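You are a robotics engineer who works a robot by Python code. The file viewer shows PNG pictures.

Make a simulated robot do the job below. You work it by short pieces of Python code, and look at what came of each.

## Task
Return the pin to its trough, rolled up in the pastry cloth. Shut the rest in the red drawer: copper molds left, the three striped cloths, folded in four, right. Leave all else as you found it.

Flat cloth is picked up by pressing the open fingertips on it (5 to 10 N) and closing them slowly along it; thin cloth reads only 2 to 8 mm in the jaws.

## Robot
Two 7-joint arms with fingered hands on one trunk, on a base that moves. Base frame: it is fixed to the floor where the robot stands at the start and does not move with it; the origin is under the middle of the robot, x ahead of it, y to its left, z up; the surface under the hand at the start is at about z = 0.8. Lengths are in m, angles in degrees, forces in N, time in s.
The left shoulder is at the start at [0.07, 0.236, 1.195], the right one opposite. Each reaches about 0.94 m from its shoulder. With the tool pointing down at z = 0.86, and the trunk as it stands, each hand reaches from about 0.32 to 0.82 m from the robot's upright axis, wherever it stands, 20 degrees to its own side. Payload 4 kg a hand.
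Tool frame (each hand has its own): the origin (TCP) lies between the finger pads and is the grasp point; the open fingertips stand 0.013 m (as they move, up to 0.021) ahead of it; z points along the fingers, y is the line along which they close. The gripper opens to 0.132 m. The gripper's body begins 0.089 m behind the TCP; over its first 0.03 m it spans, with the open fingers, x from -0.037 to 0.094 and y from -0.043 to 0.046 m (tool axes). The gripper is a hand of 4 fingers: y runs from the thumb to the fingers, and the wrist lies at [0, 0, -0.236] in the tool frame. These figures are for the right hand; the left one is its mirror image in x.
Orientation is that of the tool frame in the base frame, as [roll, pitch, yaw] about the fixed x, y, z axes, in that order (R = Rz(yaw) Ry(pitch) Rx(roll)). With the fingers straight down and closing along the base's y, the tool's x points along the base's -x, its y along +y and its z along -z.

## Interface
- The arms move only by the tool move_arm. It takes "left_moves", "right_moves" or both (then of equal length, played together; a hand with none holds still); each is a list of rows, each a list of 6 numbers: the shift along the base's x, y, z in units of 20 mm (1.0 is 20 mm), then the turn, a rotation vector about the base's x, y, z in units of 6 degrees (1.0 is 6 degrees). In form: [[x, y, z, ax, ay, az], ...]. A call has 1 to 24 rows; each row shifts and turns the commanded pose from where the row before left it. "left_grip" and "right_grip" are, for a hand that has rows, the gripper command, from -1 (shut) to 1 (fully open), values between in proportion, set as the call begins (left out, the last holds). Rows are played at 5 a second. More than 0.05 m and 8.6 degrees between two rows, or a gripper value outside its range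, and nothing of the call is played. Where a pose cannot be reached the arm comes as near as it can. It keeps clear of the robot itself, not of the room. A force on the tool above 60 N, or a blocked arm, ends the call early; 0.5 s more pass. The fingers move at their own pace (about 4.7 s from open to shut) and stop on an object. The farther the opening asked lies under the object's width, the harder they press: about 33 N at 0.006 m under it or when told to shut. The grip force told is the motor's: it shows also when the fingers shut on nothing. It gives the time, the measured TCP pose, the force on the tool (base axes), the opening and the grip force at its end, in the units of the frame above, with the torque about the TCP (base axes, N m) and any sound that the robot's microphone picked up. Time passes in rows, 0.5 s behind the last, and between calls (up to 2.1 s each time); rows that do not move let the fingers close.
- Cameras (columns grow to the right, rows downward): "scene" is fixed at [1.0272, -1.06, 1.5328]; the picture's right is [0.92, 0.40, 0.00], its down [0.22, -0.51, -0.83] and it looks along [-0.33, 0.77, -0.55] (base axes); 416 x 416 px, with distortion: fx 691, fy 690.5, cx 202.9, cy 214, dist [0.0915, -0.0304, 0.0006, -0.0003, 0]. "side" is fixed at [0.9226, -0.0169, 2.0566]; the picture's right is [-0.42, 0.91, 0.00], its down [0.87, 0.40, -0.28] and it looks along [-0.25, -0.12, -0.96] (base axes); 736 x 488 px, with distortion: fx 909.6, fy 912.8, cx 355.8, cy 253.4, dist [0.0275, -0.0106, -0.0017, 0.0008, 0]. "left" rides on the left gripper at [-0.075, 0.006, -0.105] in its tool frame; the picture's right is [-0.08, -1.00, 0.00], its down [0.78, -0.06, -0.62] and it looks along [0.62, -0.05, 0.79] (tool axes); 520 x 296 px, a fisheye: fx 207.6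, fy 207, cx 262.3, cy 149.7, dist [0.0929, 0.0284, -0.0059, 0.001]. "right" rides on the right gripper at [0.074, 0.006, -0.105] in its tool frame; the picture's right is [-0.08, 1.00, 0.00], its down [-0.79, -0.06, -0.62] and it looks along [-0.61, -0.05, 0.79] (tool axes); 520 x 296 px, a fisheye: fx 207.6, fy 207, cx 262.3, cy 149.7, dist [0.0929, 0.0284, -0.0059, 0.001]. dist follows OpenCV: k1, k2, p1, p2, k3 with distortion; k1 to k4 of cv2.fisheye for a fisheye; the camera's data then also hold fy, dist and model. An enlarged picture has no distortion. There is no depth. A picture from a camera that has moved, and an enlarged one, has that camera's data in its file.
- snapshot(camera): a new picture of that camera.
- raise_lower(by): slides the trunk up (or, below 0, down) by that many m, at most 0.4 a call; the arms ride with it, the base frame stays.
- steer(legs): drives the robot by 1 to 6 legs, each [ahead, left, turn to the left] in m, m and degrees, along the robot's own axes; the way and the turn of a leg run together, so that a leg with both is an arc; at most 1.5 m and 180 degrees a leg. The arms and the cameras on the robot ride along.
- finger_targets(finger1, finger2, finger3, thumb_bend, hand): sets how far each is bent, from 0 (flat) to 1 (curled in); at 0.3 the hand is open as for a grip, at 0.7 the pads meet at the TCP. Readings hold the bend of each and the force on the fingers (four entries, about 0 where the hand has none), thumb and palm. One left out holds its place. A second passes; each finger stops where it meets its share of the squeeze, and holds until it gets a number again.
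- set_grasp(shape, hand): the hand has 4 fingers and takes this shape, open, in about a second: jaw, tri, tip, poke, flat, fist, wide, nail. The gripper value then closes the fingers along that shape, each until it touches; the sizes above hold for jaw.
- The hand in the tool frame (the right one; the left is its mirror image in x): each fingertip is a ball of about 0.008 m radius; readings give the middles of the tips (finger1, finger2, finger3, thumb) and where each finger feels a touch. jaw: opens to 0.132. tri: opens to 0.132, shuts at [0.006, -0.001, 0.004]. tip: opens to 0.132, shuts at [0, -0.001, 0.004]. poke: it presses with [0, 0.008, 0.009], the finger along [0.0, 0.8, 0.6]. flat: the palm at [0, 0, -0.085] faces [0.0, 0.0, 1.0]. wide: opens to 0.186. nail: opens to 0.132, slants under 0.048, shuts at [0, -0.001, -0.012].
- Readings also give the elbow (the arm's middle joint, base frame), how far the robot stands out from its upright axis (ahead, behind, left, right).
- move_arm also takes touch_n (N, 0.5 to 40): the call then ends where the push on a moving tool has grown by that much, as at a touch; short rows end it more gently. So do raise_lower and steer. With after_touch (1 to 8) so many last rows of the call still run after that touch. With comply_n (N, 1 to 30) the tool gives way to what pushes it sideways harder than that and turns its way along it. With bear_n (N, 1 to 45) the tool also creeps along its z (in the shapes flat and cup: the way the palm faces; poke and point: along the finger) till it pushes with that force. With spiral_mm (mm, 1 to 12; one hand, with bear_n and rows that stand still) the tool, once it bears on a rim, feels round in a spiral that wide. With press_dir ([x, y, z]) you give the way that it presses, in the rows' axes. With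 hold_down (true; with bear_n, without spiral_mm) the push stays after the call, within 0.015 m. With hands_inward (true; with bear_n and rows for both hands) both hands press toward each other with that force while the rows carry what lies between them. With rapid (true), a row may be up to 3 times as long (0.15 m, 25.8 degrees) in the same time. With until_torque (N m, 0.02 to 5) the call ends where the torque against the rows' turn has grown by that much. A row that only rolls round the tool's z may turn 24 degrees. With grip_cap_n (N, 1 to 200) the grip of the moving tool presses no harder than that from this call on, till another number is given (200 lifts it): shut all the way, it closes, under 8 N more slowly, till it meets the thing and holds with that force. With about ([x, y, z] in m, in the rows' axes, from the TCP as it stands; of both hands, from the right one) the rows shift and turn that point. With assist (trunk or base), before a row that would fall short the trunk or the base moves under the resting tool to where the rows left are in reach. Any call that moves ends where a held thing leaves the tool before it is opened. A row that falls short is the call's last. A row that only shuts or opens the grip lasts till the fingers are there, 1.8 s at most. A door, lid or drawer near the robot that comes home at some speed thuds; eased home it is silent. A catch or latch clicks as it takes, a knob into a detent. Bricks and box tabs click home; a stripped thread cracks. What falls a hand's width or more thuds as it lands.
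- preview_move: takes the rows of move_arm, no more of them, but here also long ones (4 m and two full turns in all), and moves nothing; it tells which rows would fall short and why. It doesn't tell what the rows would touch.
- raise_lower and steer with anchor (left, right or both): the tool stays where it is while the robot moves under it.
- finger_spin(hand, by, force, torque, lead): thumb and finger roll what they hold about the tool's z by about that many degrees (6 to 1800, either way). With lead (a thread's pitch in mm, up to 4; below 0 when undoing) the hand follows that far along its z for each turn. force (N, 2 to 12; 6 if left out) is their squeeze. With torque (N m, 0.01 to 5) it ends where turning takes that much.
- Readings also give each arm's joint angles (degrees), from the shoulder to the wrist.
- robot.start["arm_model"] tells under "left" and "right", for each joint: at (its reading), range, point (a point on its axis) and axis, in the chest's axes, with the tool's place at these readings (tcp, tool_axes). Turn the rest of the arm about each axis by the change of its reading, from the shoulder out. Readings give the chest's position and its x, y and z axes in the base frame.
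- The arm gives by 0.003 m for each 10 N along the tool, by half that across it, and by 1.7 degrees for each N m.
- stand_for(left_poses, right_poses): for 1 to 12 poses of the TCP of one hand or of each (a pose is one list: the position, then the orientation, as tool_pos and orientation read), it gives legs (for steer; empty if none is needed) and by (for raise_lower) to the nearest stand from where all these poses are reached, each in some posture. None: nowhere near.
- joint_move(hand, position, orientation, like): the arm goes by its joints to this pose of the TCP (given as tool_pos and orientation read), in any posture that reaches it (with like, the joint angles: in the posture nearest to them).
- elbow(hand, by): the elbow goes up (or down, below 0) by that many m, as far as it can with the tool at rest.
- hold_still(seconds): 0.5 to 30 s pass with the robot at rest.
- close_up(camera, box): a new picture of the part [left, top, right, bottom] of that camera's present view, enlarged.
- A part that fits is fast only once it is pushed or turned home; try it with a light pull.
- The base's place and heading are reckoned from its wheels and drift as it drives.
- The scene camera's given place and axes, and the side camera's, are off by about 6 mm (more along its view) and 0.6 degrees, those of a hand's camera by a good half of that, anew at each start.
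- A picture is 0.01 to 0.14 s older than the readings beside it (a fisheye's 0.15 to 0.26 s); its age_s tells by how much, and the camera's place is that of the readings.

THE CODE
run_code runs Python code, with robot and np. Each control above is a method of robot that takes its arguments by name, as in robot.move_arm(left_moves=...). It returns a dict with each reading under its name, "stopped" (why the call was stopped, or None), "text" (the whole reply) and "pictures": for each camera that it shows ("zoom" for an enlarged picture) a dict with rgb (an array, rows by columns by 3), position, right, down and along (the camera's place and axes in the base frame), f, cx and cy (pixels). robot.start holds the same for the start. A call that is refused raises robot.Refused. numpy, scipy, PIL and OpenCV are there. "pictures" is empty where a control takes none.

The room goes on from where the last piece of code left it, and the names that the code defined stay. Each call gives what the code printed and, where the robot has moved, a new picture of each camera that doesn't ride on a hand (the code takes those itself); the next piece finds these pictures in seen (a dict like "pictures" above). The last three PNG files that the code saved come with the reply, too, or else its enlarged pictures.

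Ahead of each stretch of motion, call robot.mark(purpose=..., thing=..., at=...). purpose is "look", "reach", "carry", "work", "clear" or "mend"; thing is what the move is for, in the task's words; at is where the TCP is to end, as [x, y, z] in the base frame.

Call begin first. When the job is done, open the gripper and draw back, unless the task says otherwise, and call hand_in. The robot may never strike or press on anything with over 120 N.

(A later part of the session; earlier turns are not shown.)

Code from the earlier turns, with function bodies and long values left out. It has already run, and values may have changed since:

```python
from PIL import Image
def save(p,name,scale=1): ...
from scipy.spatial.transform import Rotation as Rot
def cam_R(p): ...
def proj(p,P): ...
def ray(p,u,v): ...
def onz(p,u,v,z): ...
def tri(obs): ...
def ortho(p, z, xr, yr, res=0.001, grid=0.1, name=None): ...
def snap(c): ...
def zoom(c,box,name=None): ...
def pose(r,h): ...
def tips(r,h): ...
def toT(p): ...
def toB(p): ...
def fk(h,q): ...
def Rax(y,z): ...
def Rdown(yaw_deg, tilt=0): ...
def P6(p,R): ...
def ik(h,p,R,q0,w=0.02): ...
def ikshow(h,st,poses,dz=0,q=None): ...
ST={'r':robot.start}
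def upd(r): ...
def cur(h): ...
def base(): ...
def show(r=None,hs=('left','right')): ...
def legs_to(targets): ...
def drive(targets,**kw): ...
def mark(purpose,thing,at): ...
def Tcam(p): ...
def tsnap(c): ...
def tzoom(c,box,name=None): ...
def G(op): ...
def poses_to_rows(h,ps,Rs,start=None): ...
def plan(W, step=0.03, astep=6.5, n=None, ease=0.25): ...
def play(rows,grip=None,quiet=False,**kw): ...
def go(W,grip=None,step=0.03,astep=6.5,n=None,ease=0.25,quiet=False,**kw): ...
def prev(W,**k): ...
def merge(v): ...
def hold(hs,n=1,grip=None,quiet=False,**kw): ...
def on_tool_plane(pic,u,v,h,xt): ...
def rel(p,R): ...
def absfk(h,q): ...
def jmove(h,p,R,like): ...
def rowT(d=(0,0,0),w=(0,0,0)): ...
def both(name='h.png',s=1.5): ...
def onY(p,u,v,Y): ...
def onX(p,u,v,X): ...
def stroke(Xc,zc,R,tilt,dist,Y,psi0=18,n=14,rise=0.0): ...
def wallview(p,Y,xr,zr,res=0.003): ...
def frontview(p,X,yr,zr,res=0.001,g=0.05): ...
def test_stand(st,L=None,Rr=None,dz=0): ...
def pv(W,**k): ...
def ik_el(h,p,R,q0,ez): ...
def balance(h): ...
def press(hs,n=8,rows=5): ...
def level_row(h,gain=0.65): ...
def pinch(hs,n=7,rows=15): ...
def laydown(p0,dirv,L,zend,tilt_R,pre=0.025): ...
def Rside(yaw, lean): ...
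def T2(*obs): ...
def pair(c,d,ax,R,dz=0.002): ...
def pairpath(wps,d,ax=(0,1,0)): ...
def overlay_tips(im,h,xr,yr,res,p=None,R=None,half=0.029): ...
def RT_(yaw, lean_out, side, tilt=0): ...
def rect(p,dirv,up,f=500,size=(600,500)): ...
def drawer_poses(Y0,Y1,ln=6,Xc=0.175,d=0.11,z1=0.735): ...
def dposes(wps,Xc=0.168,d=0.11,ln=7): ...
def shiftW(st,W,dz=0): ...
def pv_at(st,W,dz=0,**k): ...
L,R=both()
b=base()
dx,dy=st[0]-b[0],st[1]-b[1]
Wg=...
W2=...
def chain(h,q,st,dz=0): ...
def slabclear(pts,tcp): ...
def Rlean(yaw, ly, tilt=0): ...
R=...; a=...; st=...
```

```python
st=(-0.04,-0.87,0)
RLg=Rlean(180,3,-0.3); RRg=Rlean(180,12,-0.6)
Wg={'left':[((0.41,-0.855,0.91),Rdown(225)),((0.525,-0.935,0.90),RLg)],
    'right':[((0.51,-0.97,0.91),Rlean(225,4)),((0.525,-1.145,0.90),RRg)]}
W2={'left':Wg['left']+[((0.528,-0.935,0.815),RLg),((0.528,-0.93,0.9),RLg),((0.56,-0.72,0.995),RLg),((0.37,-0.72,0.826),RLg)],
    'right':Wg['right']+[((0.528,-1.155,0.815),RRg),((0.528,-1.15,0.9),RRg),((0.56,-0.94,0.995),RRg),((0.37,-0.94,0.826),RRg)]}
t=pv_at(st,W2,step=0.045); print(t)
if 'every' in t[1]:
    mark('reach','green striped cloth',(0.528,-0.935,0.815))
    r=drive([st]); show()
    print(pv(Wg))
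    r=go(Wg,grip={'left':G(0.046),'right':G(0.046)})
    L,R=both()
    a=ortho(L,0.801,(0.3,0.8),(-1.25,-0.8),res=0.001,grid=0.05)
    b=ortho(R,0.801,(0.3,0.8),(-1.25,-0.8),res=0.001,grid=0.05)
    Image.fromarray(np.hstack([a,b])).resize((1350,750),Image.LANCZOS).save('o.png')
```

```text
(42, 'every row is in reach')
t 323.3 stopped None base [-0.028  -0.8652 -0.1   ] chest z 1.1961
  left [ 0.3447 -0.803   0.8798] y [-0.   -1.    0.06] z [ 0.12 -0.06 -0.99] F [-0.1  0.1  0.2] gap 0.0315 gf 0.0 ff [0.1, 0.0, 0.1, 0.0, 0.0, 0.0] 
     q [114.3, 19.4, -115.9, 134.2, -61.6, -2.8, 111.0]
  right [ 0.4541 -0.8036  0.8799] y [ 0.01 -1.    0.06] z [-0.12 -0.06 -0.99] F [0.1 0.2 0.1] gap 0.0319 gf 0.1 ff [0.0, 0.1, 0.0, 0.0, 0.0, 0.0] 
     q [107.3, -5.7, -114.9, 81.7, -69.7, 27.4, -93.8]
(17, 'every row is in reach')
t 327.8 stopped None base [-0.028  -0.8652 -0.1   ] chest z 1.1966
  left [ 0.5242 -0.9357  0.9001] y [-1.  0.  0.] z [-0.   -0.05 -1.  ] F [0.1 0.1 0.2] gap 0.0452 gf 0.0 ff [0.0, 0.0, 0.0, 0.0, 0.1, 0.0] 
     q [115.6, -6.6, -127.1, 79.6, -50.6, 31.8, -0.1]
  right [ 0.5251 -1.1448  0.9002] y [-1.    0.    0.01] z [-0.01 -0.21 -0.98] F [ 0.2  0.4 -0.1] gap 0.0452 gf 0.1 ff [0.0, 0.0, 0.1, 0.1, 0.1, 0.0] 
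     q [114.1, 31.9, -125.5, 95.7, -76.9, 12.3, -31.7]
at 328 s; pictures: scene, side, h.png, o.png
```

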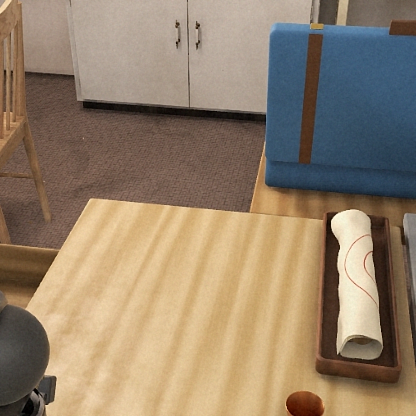

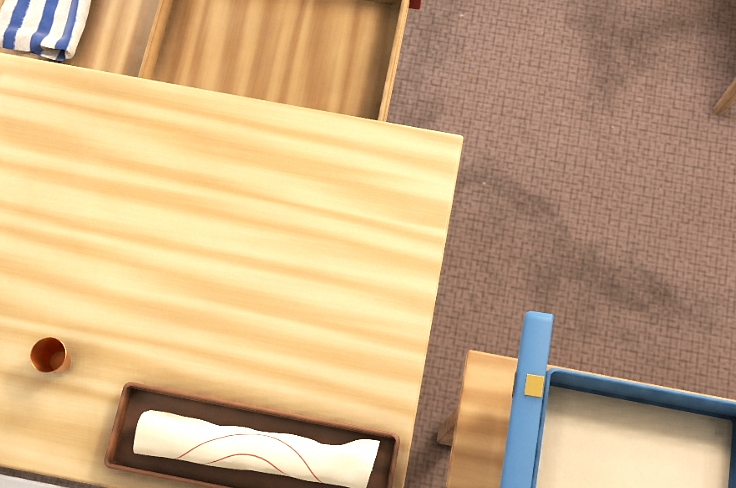

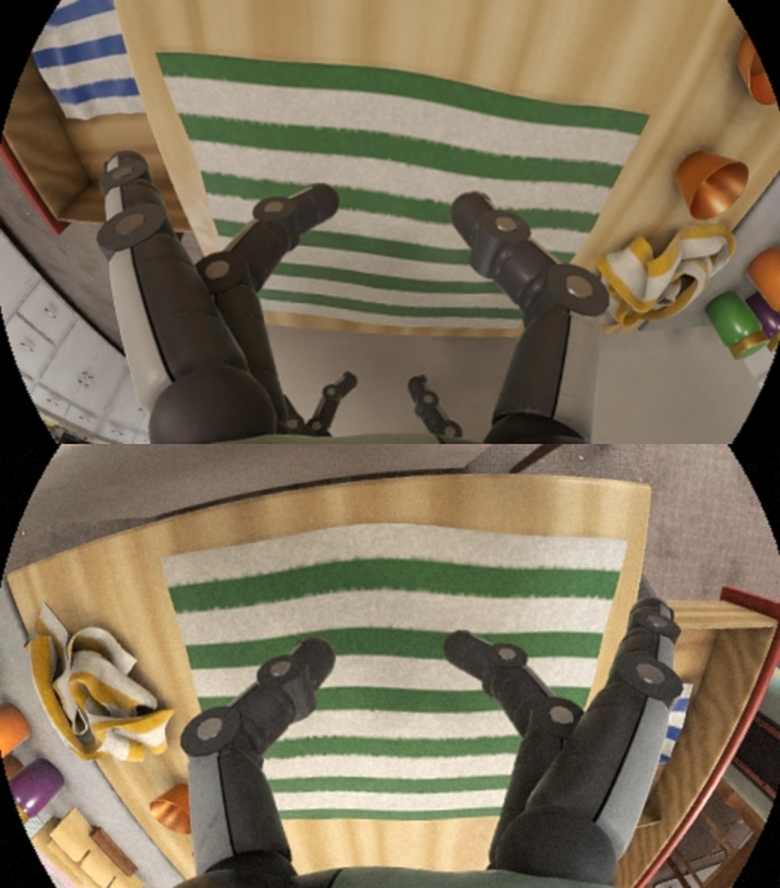

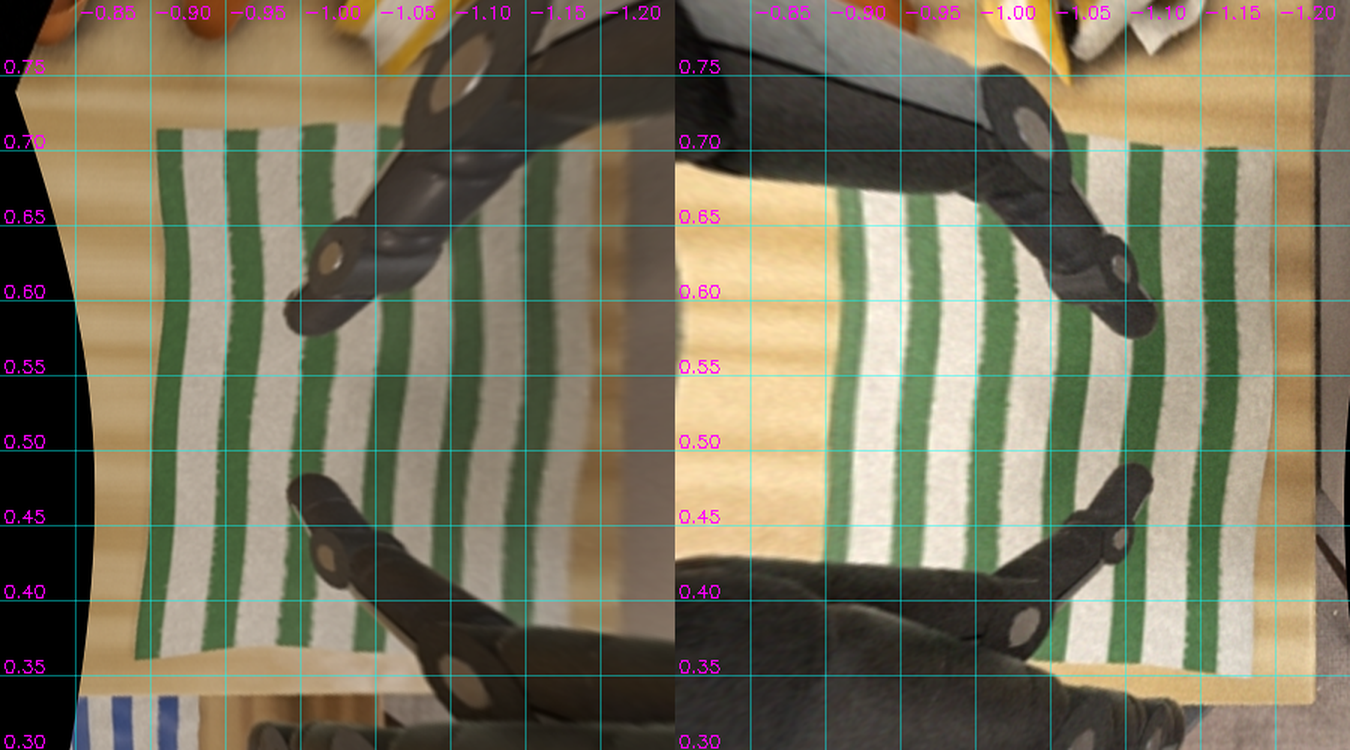

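```python
Lg,Rg=L,R
RLg=Rlean(177.7,2,-0.3); RRg=Rlean(177.7,7,-0.6)
W={'left':[((0.536,-0.94,0.85),RLg),((0.536,-0.94,0.817),RLg)],'right':[((0.525,-1.158,0.85),RRg),((0.525,-1.158,0.819),RRg)]}
print(pv(W))
q,e,a=ik('right',*rel((0.525,-1.158,0.819),RRg),ST['r']['right_joint angles']); p_,_,pts=absfk('right',q); print(slabclear(pts,p_))
r=go(W,step=0.02)
r=press(('left','right'),n=7)
print(r['left_fingertips'],r['right_fingertips'])
```

```text
(4, 'every row is in reach')
0.11000132213936582
t 329.4 stopped None base [-0.028  -0.8652 -0.1   ] chest z 1.1969
  left [ 0.5355 -0.9396  0.8172] y [-1.    0.04  0.01] z [-0.01 -0.04 -1.  ] F [-0.1  0.2  0.6] gap 0.0452 gf 0.1 ff [0.0, 0.0, 0.0, 0.0, 0.1, 0.1] 
     q [102.1, -9.2, -125.9, 68.5, -55.7, 25.1, -10.4]
  right [ 0.5249 -1.1576  0.819 ] y [-1.    0.05  0.  ] z [-0.01 -0.12 -0.99] F [0.1 0.2 0.1] gap 0.0456 gf 0.1 ff [0.1, 0.0, 0.0, 0.0, 0.0, 0.0] 
     q [106.1, 35.6, -128.2, 93.4, -66.7, 7.6, -32.2]
left [ 0.5362 -0.9402  0.8118] balance,F,xoff [-0.856  8.028  0.003]
right [ 0.5254 -1.1583  0.8143] balance,F,xoff [0.475 7.554 0.006]
[[-0.0224, 0.1022, -0.0124], [0.0005, 0.0321, 0.0059], [0.0232, 0.1027, -0.012], [-0.0002, -0.0325, 0.0026]] [[0.0237, 0.1018, -0.0114], [-0.0001, 0.0311, 0.0048], [-0.0231, 0.1026, -0.0119], [-0.0004, -0.0322, 0.0041]]
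at 331 s; pictures: scene, side
```

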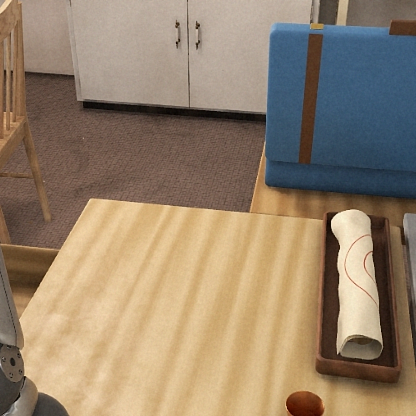

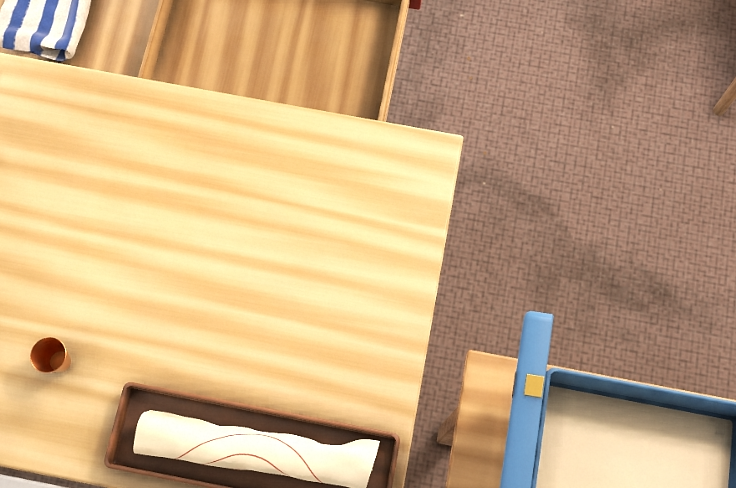

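```python
r=pinch(('left','right'),n=7)
L,R=both()
```

```text
t 334.1 stopped None base [-0.028  -0.8652 -0.1   ] chest z 1.1966
  left [ 0.5361 -0.9405  0.8118] y [-1.    0.04 -0.  ] z [ 0.   -0.04 -1.  ] F [ 0.7 -0.7  5.4] gap 0.0004 gf 32.9 ff [0.0, 0.1, 0.0, 0.0, 0.0, 0.1] 
     q [101.5, -9.3, -126.0, 68.5, -55.3, 23.8, -10.1]
  right [ 0.5259 -1.1582  0.8156] y [-1.    0.04  0.01] z [-0.02 -0.12 -0.99] F [ 1.3 -0.2  6. ] gap 0.0 gf 32.7 ff [0.1, 0.0, 0.0, 0.1, 0.1, 0.0] 
     q [105.5, 35.2, -128.2, 92.1, -66.7, 8.2, -33.0]
left [0.15, 0.71, 0.15, 0.68] [[-0.0237, 0.0889, -0.0019], [0.0003, 0.005, 0.0047], [0.0234, 0.0875, -0.0006], [0.0001, -0.0106, 0.0032]]
right [0.2, 0.72, 0.2, 0.69] [[0.023, 0.0844, 0.0], [0.0003, 0.0048, 0.0049], [-0.0225, 0.0837, 0.0023], [-0.0002, -0.0111, 0.0041]]
at 334 s; pictures: scene, side, h.png
```

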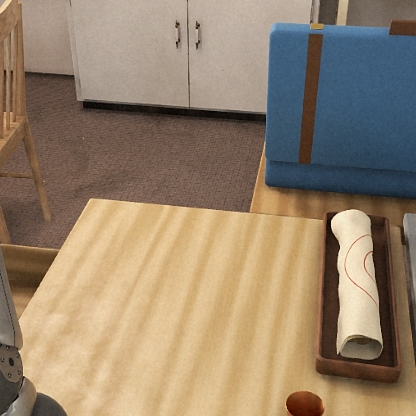

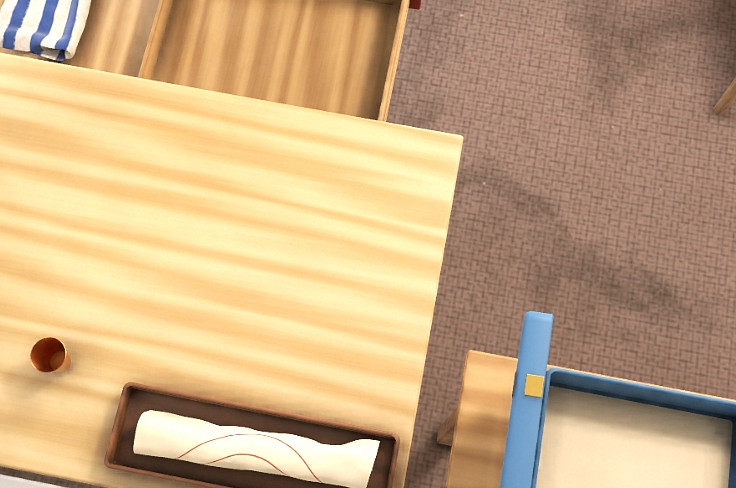

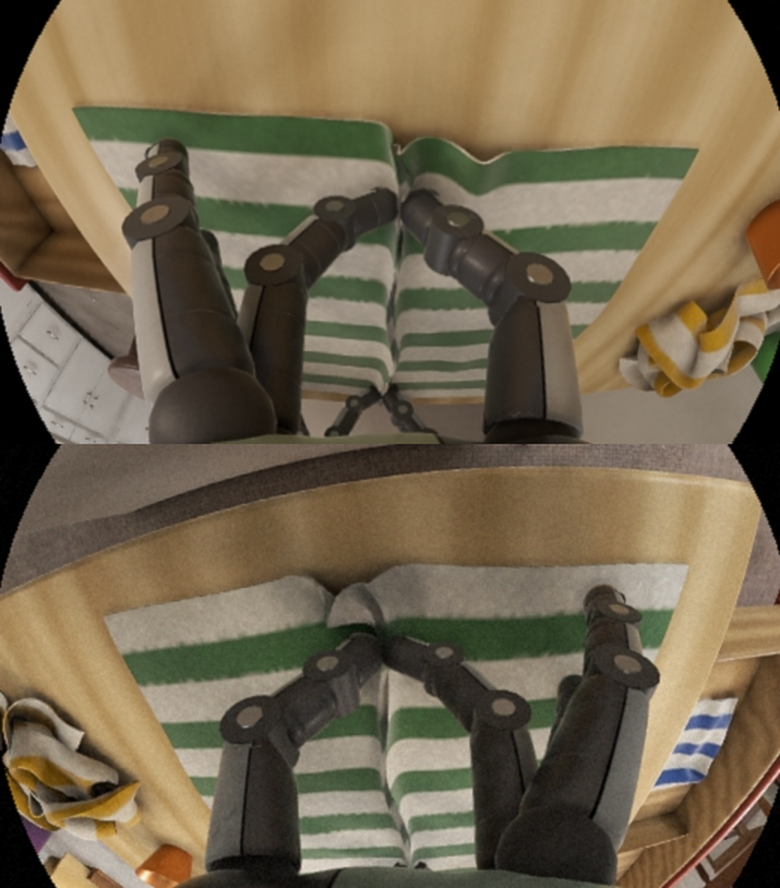

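```python
mark('work','green striped cloth',(0.37,-0.74,0.826))
pl,_=cur('left'); pr,_=cur('right')
W={'left':[((pl[0],pl[1]+0.001,0.87),None)],'right':[((pr[0],pr[1]-0.001,0.872),None)]}
r=go(W,step=0.015)
L,R=both()
```

```text
t 335.6 stopped None base [-0.028  -0.8652 -0.1   ] chest z 1.1967
  left [ 0.535  -0.9387  0.8672] y [-1.    0.04 -0.  ] z [-0.   -0.03 -1.  ] F [-0.  -0.9 -0.1] gap 0.0004 gf 32.5 ff [0.1, 0.0, 0.0, 0.0, 0.0, 0.0] 
     q [107.2, -7.4, -122.6, 72.0, -59.0, 26.8, -9.8]
  right [ 0.5243 -1.1591  0.8689] y [-1.    0.04  0.01] z [-0.02 -0.12 -0.99] F [ 0.   1.  -0.2] gap 0.0 gf 14.9 ff [0.0, 0.0, 0.0, 0.0, 0.0, 0.0] 
     q [111.1, 36.7, -126.1, 94.9, -72.0, 11.5, -33.1]
at 337 s; pictures: scene, side, h.png
```

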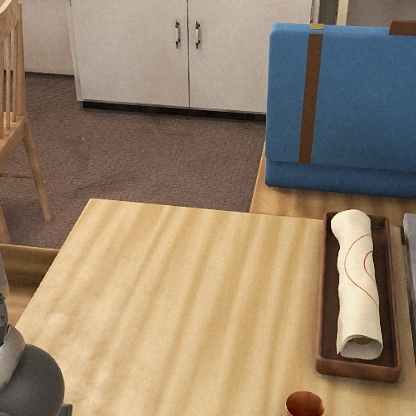

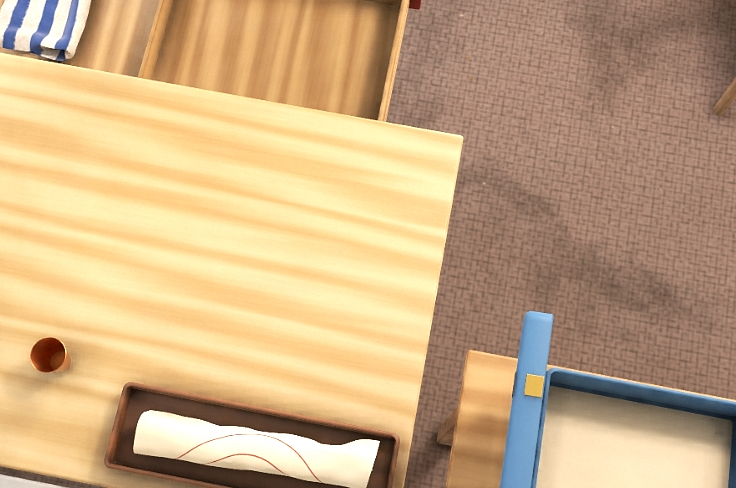

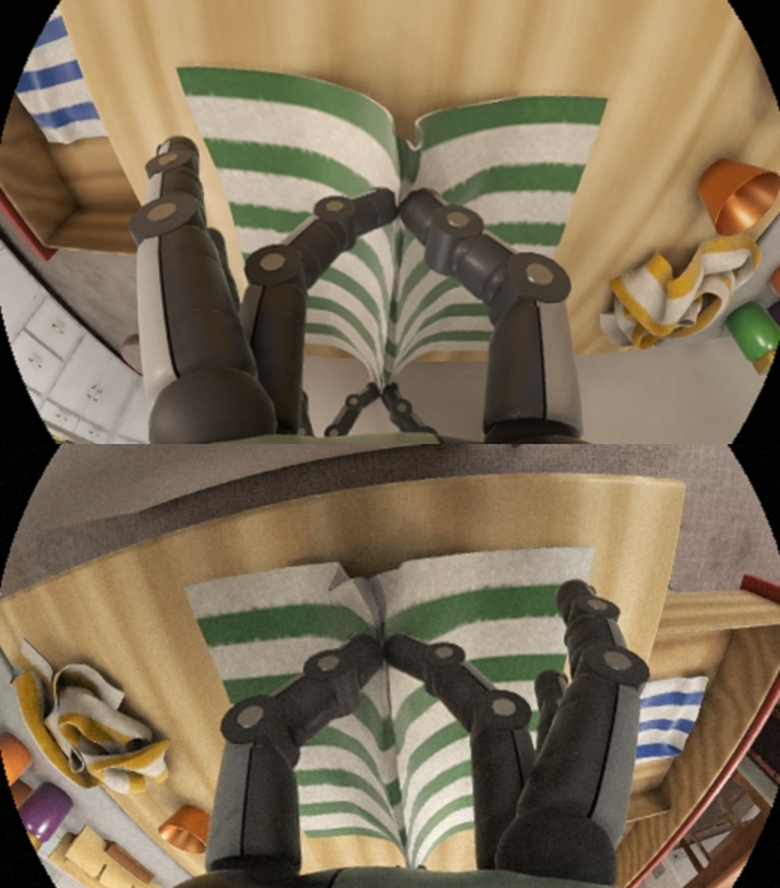

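```python
pl,Rl=cur('left'); pr,Rr_=cur('right'); d=np.linalg.norm(pl-pr); print(d)
def sbs(wps,d,lyl=2,lyr=6):
    Lw=[];Rw=[]
    for X,Y,z,yaw,tl in wps:
        a=np.radians(yaw-180); u=np.array([-np.sin(a),np.cos(a),0])
        c=np.array([X,Y,z])
        Lw.append((c+u*d/2,Rlean(yaw,lyl,tl))); Rw.append((c-u*d/2+[0,0,0.002],Rlean(yaw,lyr,tl)))
    return {'left':Lw,'right':Rw}
dG=d+0.0003
W=sbs([(0.532,-1.035,0.93,177.5,-0.4),(0.548,-0.975,0.98,178.5,0),(0.585,-0.83,0.988,180,0)],dG)
W2=sbs([(0.532,-1.035,0.93,177.5,-0.4),(0.548,-0.975,0.98,178.5,0),(0.585,-0.83,0.988,180,0),(0.57,-0.83,0.97,180,0),(0.395,-0.83,0.828,180,-3),(0.37,-0.83,0.828,180,-3)],dG)
print(pv(W2,step=0.04))
r=go(W,step=0.02)
L,R=both()
```

```text
0.22057536127138033
(17, 'every row is in reach')
t 344.1 stopped None base [-0.028  -0.8652 -0.1   ] chest z 1.1959
  left [ 0.586  -0.7183  0.9877] y [-1.    0.   -0.01] z [ 0.01 -0.03 -1.  ] F [ 0.1 -0.2  0.1] gap 0.0004 gf 33.3 ff [0.0, 0.0, 0.0, 0.1, 0.0, 0.0] 
     q [122.9, 17.6, -128.8, 81.9, -64.7, 35.1, -28.2]
  right [ 0.5858 -0.9399  0.9903] y [-1.  0. -0.] z [ 0.   -0.11 -0.99] F [ 0.   0.6 -0.4] gap 0.0 gf 14.4 ff [0.0, 0.0, 0.0, 0.1, 0.0, 0.0] 
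     q [118.7, 2.5, -123.8, 69.7, -76.2, 34.8, -28.4]
at 345 s; pictures: scene, side, h.png
```

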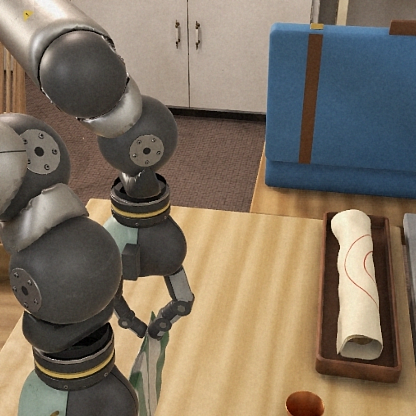

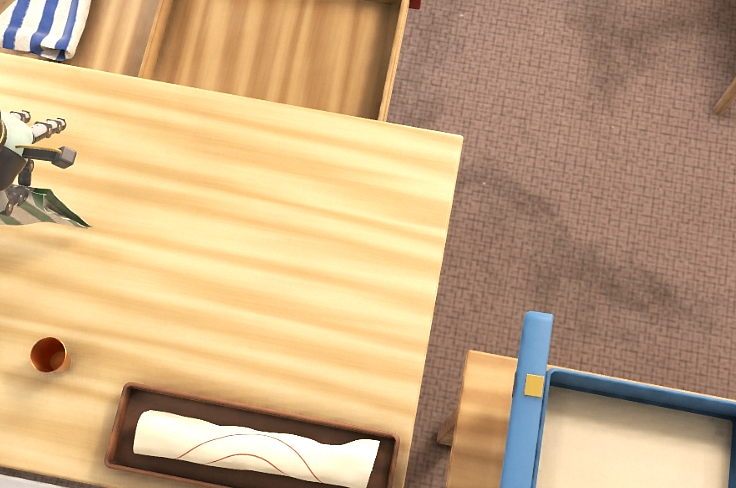

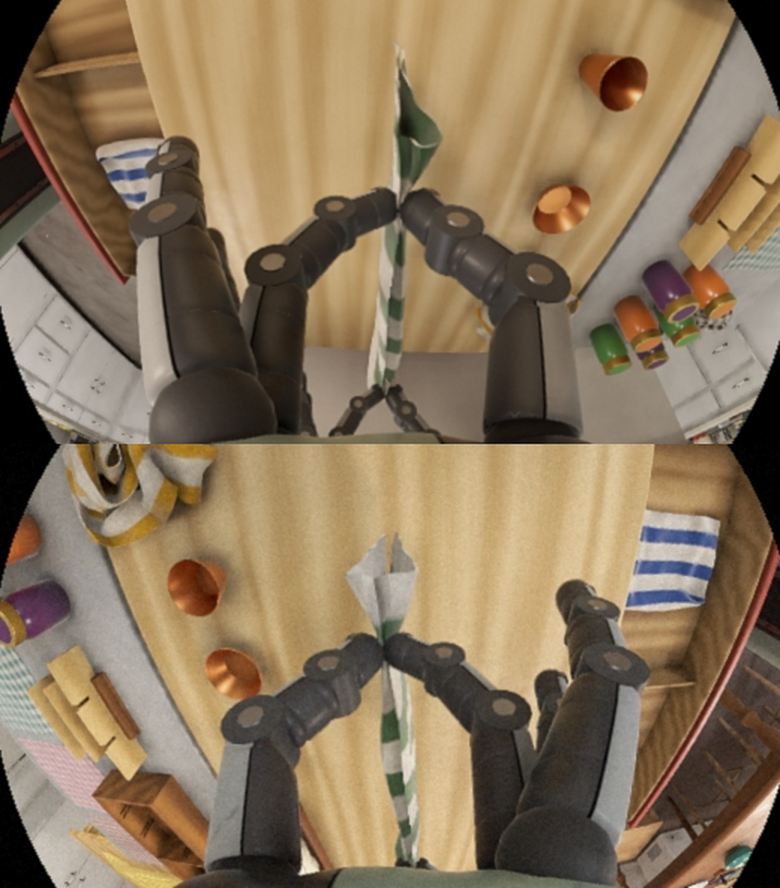

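```python
L31,R31=L,R
W=sbs([(0.563,-0.83,0.966,180,0),(0.485,-0.83,0.897,180,-1),(0.408,-0.83,0.832,180,-2)],dG)
r=go(W,step=0.018,ease=0.15)
W=sbs([(0.372,-0.83,0.824,180,-2)],dG)
r=go(W,n=5,ease=0,grip={'left':G(0.03),'right':G(0.03)})
mark('clear','green striped cloth',(0.37,-0.72,0.91))
W=sbs([(0.364,-0.83,0.85,180,-2),(0.385,-0.83,0.915,180,0)],dG)
r=go(W,step=0.025)
L,R=both()
a=ortho(L,0.803,(0.3,0.65),(-1.05,-0.6),res=0.001,grid=0.05)
b=ortho(R,0.803,(0.3,0.65),(-1.05,-0.6),res=0.001,grid=0.05)
Image.fromarray(np.hstack([a,b])).resize((1350,525),Image.LANCZOS).save('o.png')
```

```text
t 349.3 stopped None base [-0.028  -0.8652 -0.1   ] chest z 1.1963
  left [ 0.4078 -0.721   0.8322] y [-1.    0.    0.03] z [-0.03 -0.04 -1.  ] F [0.2 0.1 0.2] gap 0.0004 gf 33.1 ff [0.1, 0.0, 0.0, 0.0, 0.0, 0.0] 
     q [112.0, 29.6, -128.5, 119.1, -55.5, 6.3, -5.8]
  right [ 0.4075 -0.9411  0.8342] y [-1.   -0.01  0.03] z [-0.03 -0.1  -0.99] F [0.2 0.3 0. ] gap 0.0 gf 14.6 ff [0.1, 0.1, 0.1, 0.1, 0.0, 0.1] 
     q [106.7, 13.9, -119.4, 111.1, -66.7, 8.3, 3.4]
t 350.8 stopped None base [-0.028  -0.8652 -0.1   ] chest z 1.1963
  left [ 0.3727 -0.7195  0.8244] y [-1.   -0.    0.04] z [-0.04 -0.04 -1.  ] F [ 0.4 -0.1  0.2] gap 0.03 gf 0.0 ff [0.1, 0.0, 0.1, 0.0, 0.0, 0.0] 
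     q [111.0, 30.8, -128.4, 124.9, -55.8, 2.4, -1.6]
  right [ 0.3721 -0.9407  0.8263] y [-1.    0.01  0.04] z [-0.04 -0.1  -0.99] F [0.1 0.5 0.2] gap 0.03 gf 0.0 ff [0.1, 0.0, 0.1, 0.0, 0.0, 0.0] 
     q [105.3, 14.1, -118.5, 116.5, -67.1, 5.8, 9.5]
t 352.2 stopped None base [-0.028  -0.8652 -0.1   ] chest z 1.197
  left [ 0.3847 -0.719   0.9151] y [-1.  0.  0.] z [-0.   -0.03 -1.  ] F [ 0.1 -0.   0.1] gap 0.03 gf 0.2 ff [0.0, 0.0, 0.0, 0.1, 0.0, 0.0] 
     q [122.8, 33.7, -123.1, 128.7, -61.0, 12.6, 0.5]
  right [ 0.3848 -0.9403  0.9169] y [-1.   -0.01  0.  ] z [-0.   -0.1  -0.99] F [ 0.1  0.3 -0.2] gap 0.0304 gf 0.0 ff [0.1, 0.0, 0.0, 0.1, 0.0, 0.0] 
     q [115.6, 16.7, -112.2, 119.8, -71.7, 15.3, 9.4]
at 352 s; pictures: scene, side, h.png, o.png
```

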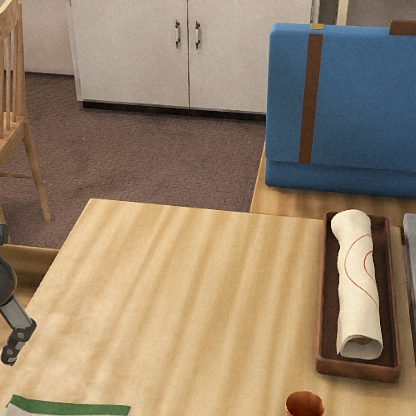

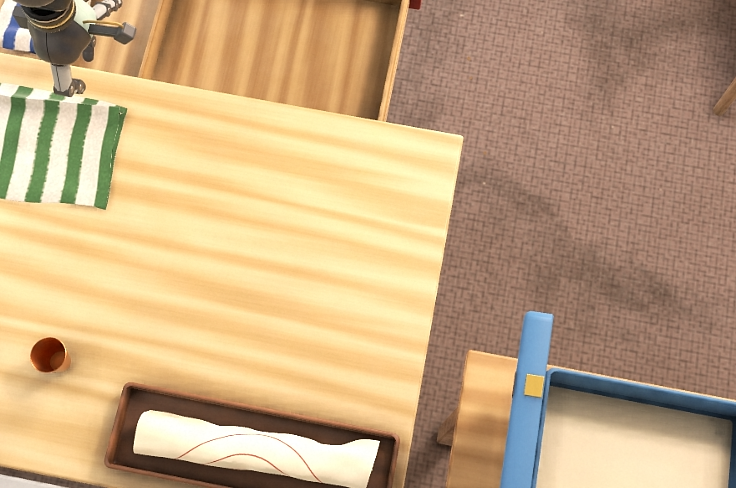

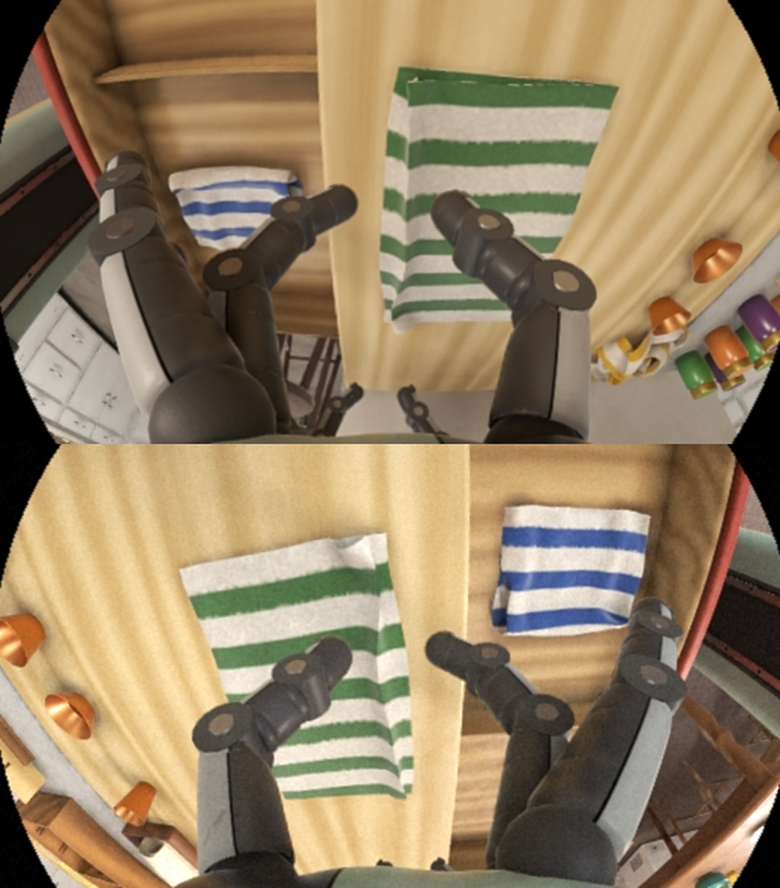

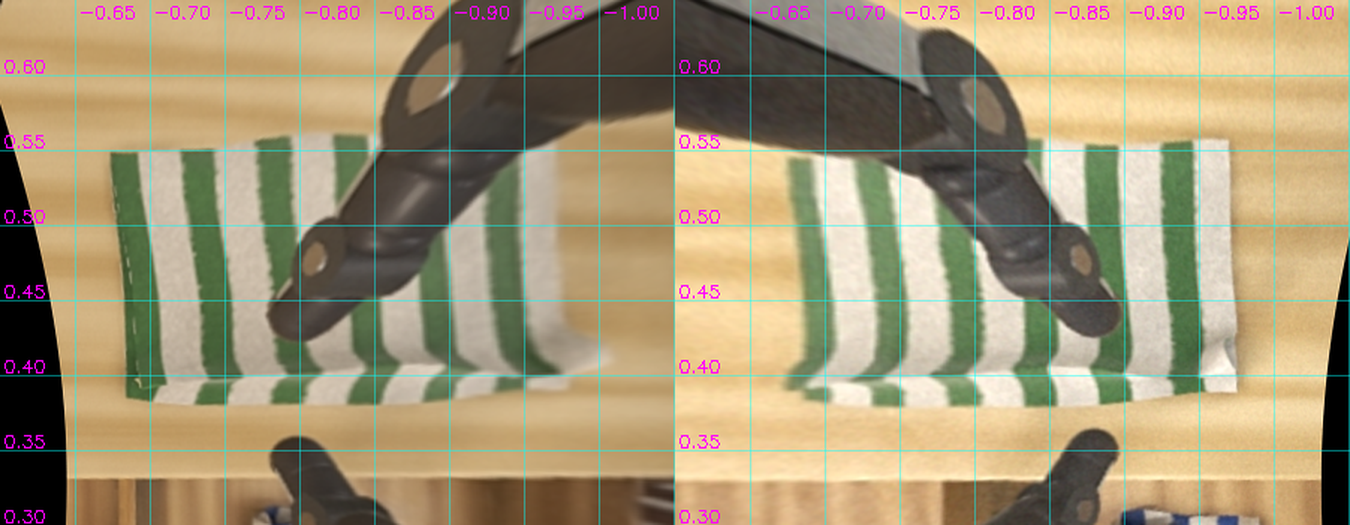

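```python
RN=RT_(272,7,-1,-0.3); RF=RT_(272,7,1,-0.6)
mark('reach','green striped cloth',(0.42,-0.827,0.815))
W={'left':[((0.392,-0.765,0.905),RT_(226,3,-1)),((0.419,-0.827,0.865),RN),((0.42,-0.827,0.84),RN)],
   'right':[((0.50,-0.895,0.905),RT_(226,3,1)),((0.533,-0.823,0.865),RF),((0.531,-0.823,0.842),RF)]}
t=pv(W); print(t)
if 'every' in t[1]:
    r=go(W,grip={'left':G(0.052),'right':G(0.052)})
    L,R=both()
    a=ortho(L,0.803,(0.3,0.65),(-1.05,-0.6),res=0.001,grid=0.05)
    b=ortho(R,0.803,(0.3,0.65),(-1.05,-0.6),res=0.001,grid=0.05)
    Image.fromarray(np.hstack([a,b])).resize((1350,525),Image.LANCZOS).save('o.png')
```

```text
(18, 'every row is in reach')
t 356.7 stopped None base [-0.028  -0.8652 -0.1   ] chest z 1.1958
  left [ 0.4193 -0.8272  0.8391] y [ 0.03 -1.    0.01] z [ 0.12 -0.   -0.99] F [0.1 0.2 0. ] gap 0.0509 gf 0.0 ff [0.0, 0.0, 0.1, 0.0, 0.1, 0.1] 
     q [106.3, 13.8, -117.0, 114.9, -63.7, -1.9, 100.6]
  right [ 0.532  -0.823   0.8415] y [ 0.03 -1.   -0.  ] z [-0.12 -0.   -0.99] F [ 0.3  0.3 -0.1] gap 0.0509 gf 0.1 ff [0.0, 0.1, 0.1, 0.0, 0.0, 0.1] 
     q [104.6, -8.7, -127.5, 65.9, -60.0, 35.2, -105.0]
at 357 s; pictures: scene, side, h.png, o.png
```

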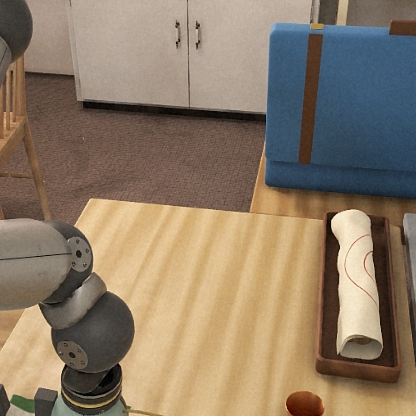

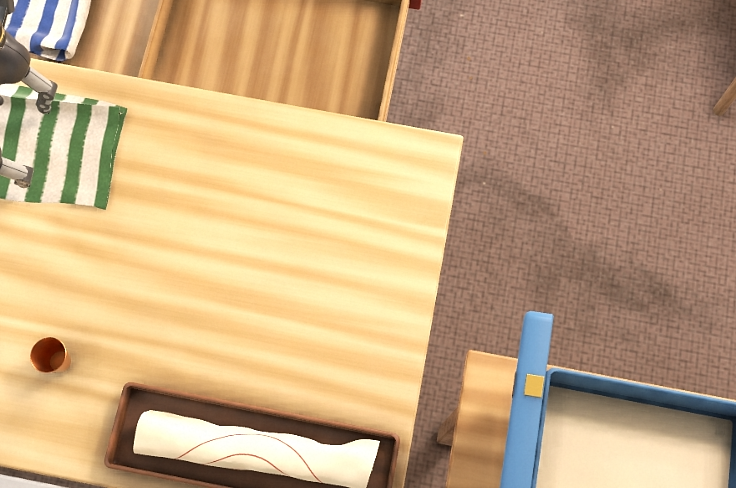

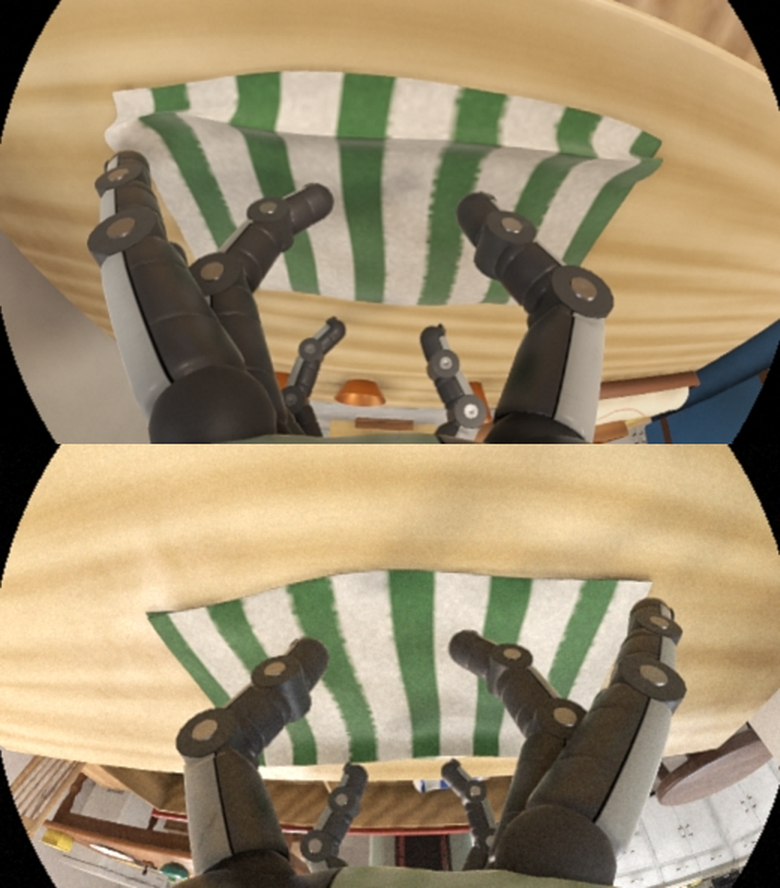

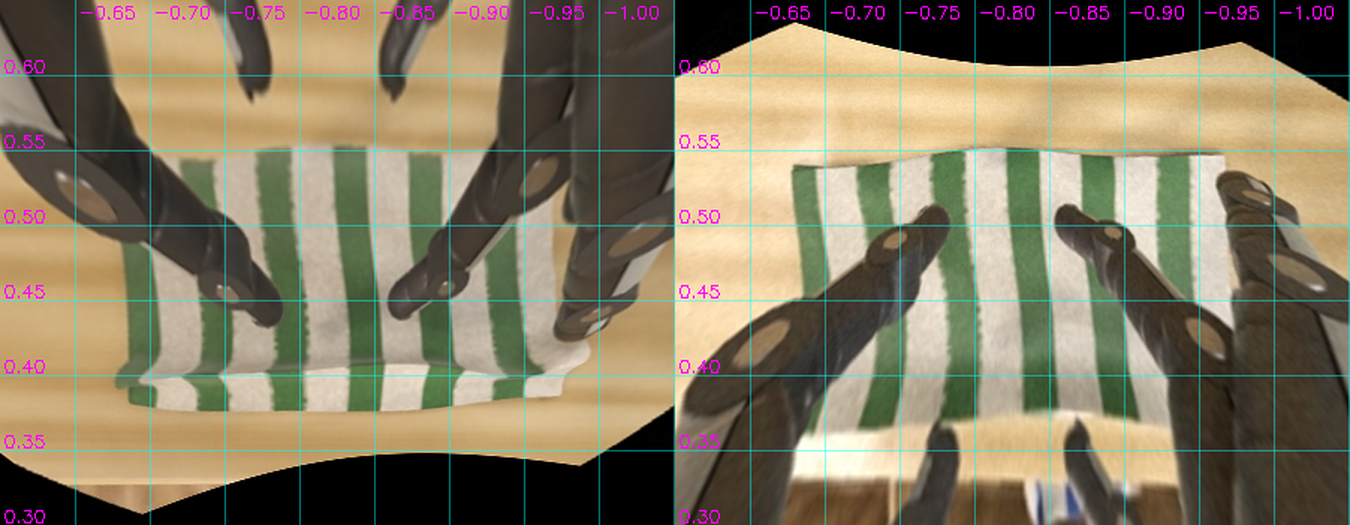

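```python
W={'left':[((0.417,-0.830,0.818),RN)],'right':[((0.529,-0.822,0.820),RF)]}
r=go(W,n=2,quiet=True)
r=press(('left','right'),n=7)
r=pinch(('left','right'),n=7)
L,R=both()
```

```text
left [ 0.4179 -0.8302  0.8123] balance,F,xoff [-0.316  5.325 -0.005]
right [ 0.5284 -0.8224  0.8134] balance,F,xoff [ 0.157  8.666 -0.004]
t 362.6 stopped None base [-0.028  -0.8652 -0.1   ] chest z 1.1966
  left [ 0.4189 -0.8306  0.8126] y [ 0.04 -1.    0.01] z [ 0.12 -0.   -0.99] F [ 1.  -0.5  6.9] gap 0.0008 gf 33.0 ff [0.1, 0.0, 0.1, 0.1, 0.1, 0.0] 
     q [102.9, 12.4, -118.6, 112.8, -62.4, -5.1, 99.9]
  right [ 0.5274 -0.822   0.8133] y [ 0.04 -1.    0.01] z [-0.12 -0.01 -0.99] F [-1.3  1.2  6.1] gap 0.0034 gf 33.1 ff [0.0, 0.1, 0.0, 0.0, 0.0, 0.0] 
     q [100.5, -9.3, -127.1, 63.8, -60.7, 32.1, -106.2]
left [0.05, 0.7, 0.04, 0.7] [[-0.0228, 0.0989, -0.0085], [-0.0003, 0.009, 0.005], [0.0229, 0.0983, -0.0095], [0.0001, -0.009, 0.0037]]
right [0.09, 0.7, 0.09, 0.71] [[0.0229, 0.0942, -0.0048], [0.0001, 0.0102, 0.0032], [-0.0234, 0.094, -0.0051], [-0.0003, -0.0085, 0.0032]]
at 364 s; pictures: scene, side, h.png
```

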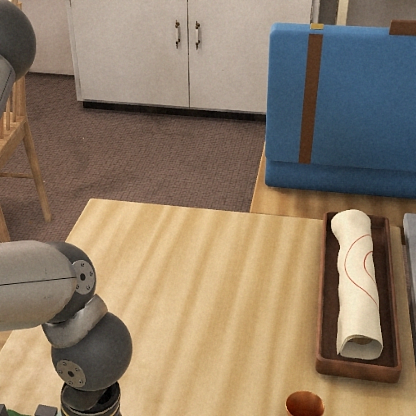

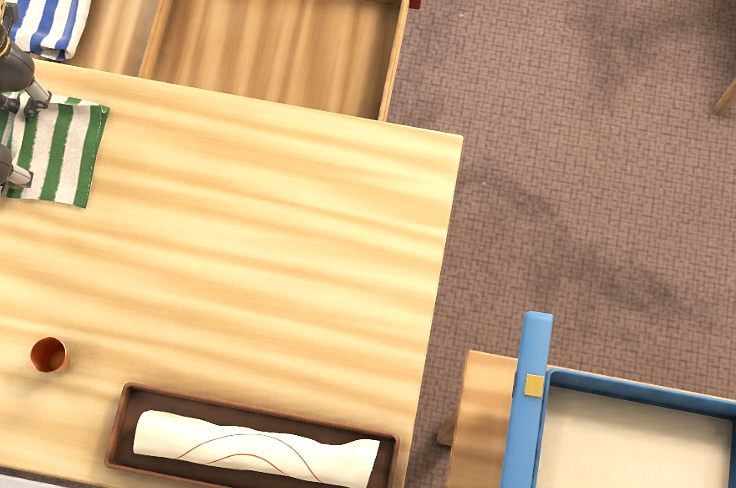

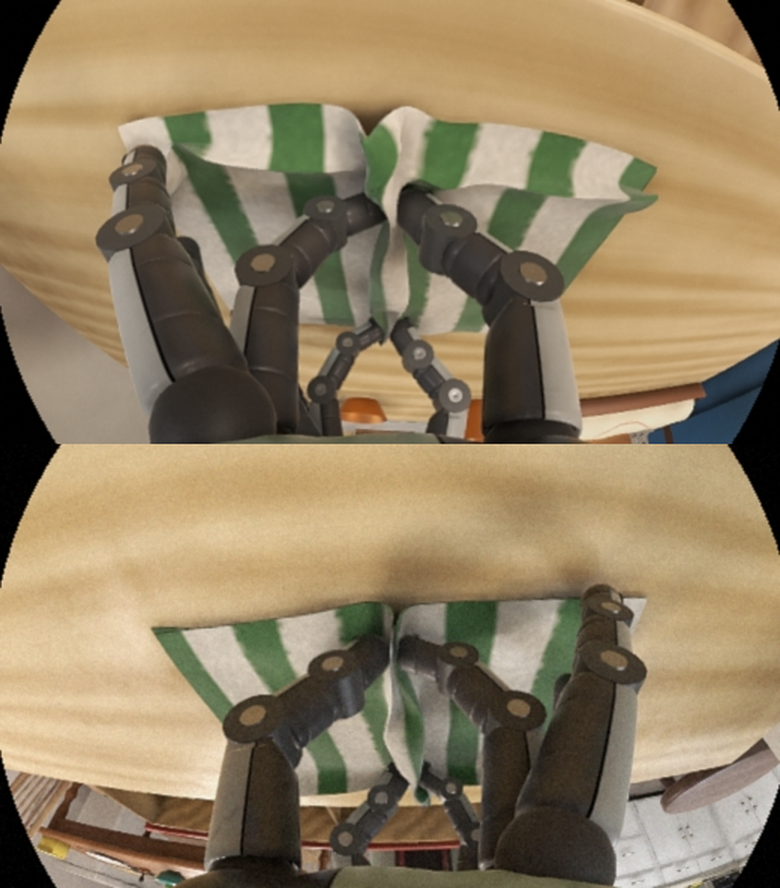

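```python
mark('work','green striped cloth',(0.417,-0.83,0.96))
RN=RT_(270,7,-1,-0.3); RF=RT_(270,7,1,-0.6)
W={'left':[((0.4175,-0.830,0.87),None),((0.417,-0.826,0.958),RN)],'right':[((0.5285,-0.822,0.871),None),((0.5285,-0.826,0.96),RF)]}
r=go(W,step=0.016)
L,R=both()
```

```text
t 366.2 stopped None base [-0.028  -0.8652 -0.1   ] chest z 1.1967
  left [ 0.4171 -0.8257  0.9557] y [ 0.   -1.    0.01] z [ 0.12 -0.   -0.99] F [ 2.6 -0.2 -0.2] gap 0.0011 gf 32.6 ff [0.0, 0.0, 0.1, 0.1, 0.0, 0.0] 
     q [117.7, 17.9, -107.1, 118.9, -71.2, 11.9, 100.5]
  right [ 0.5287 -0.8259  0.9585] y [ 0.   -1.    0.01] z [-0.12 -0.01 -0.99] F [-1.8  0.4 -0.3] gap 0.003 gf 33.0 ff [0.0, 0.1, 0.1, 0.1, 0.1, 0.1] 
     q [115.6, -6.8, -121.7, 68.1, -69.7, 42.6, -106.9]
at 367 s; pictures: scene, side, h.png
```

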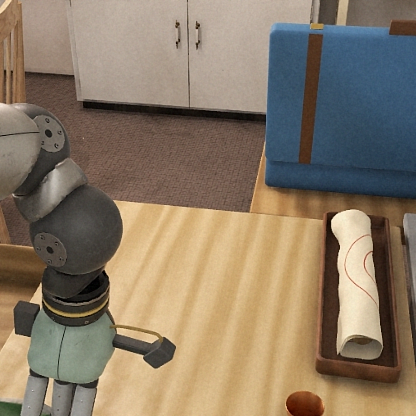

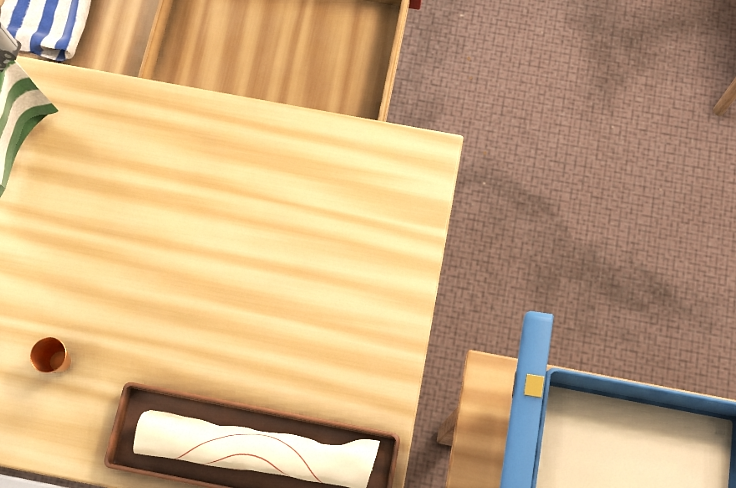

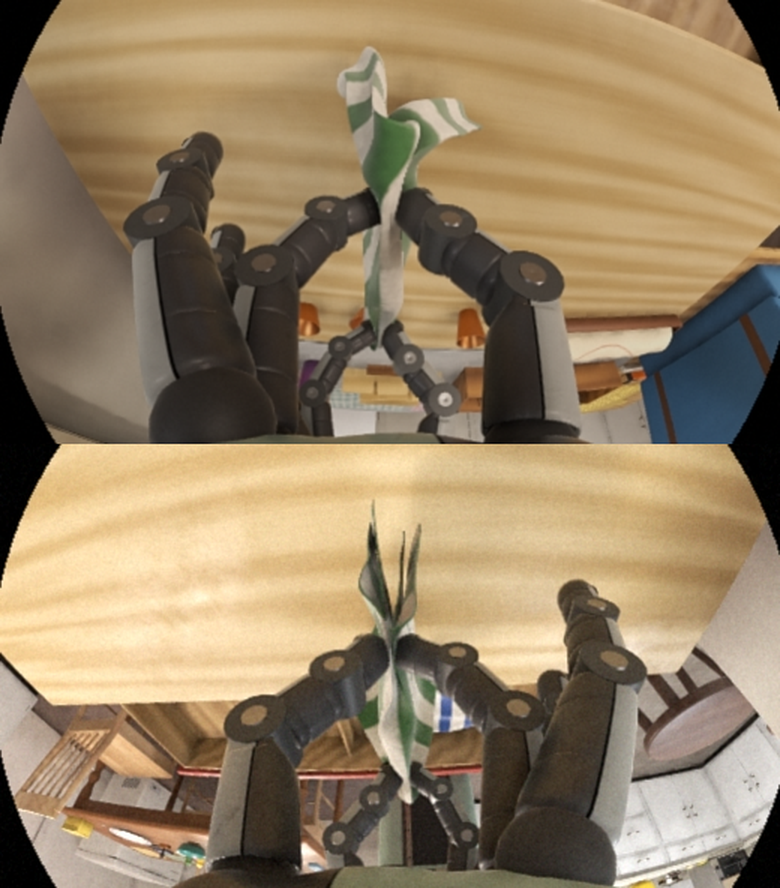

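```python
st=(-0.26,-0.865,0)
dd=0.111
l,rr=dposes([(-0.795,0.90,0),(-0.80,0.845,-1),(-0.84,0.805,-4),(-0.895,0.762,-8),(-0.935,0.738,-10),(-0.975,0.735,-10),(-0.97,0.88,-3)],Xc=0.168,d=dd)
t=pv_at(st,{'left':l,'right':rr},step=0.04); print(t)
if 'every' in t[1]:
    mark('carry','green striped cloth',(0.113,-0.935,0.738))
    r=drive([st]); 
    r=go({'left':l[:1],'right':rr[:1]},step=0.025)
    L,R=both()
    a=ortho(L,0.755,(0.0,0.36),(-1.15,-0.65),res=0.001,grid=0.05)
    b=ortho(R,0.69,(0.0,0.36),(-1.15,-0.65),res=0.001,grid=0.05)
    Image.fromarray(np.vstack([a,b])).resize((750,1080),Image.LANCZOS).save('o.png')
```

```text
(15, 'every row is in reach')
t 374.4 stopped None base [-0.2667 -0.8656  0.    ] chest z 1.1974
  left [ 0.1121 -0.7945  0.9004] y [-0. -1. -0.] z [ 0.12  0.   -0.99] F [ 0.8  0.  -0.1] gap 0.0011 gf 33.4 ff [0.1, 0.1, 0.0, 0.0, 0.1, 0.0] 
     q [115.4, 18.8, -112.6, 133.4, -66.4, 1.8, 111.3]
  right [ 0.2233 -0.7947  0.9001] y [-0. -1. -0.] z [-0.12  0.   -0.99] F [-0.5  0.1 -0.1] gap 0.003 gf 33.2 ff [0.0, 0.1, 0.0, 0.0, 0.0, 0.0] 
     q [109.7, -3.6, -114.8, 83.3, -66.3, 29.2, -92.5]
at 376 s; pictures: scene, side, h.png, o.png
```

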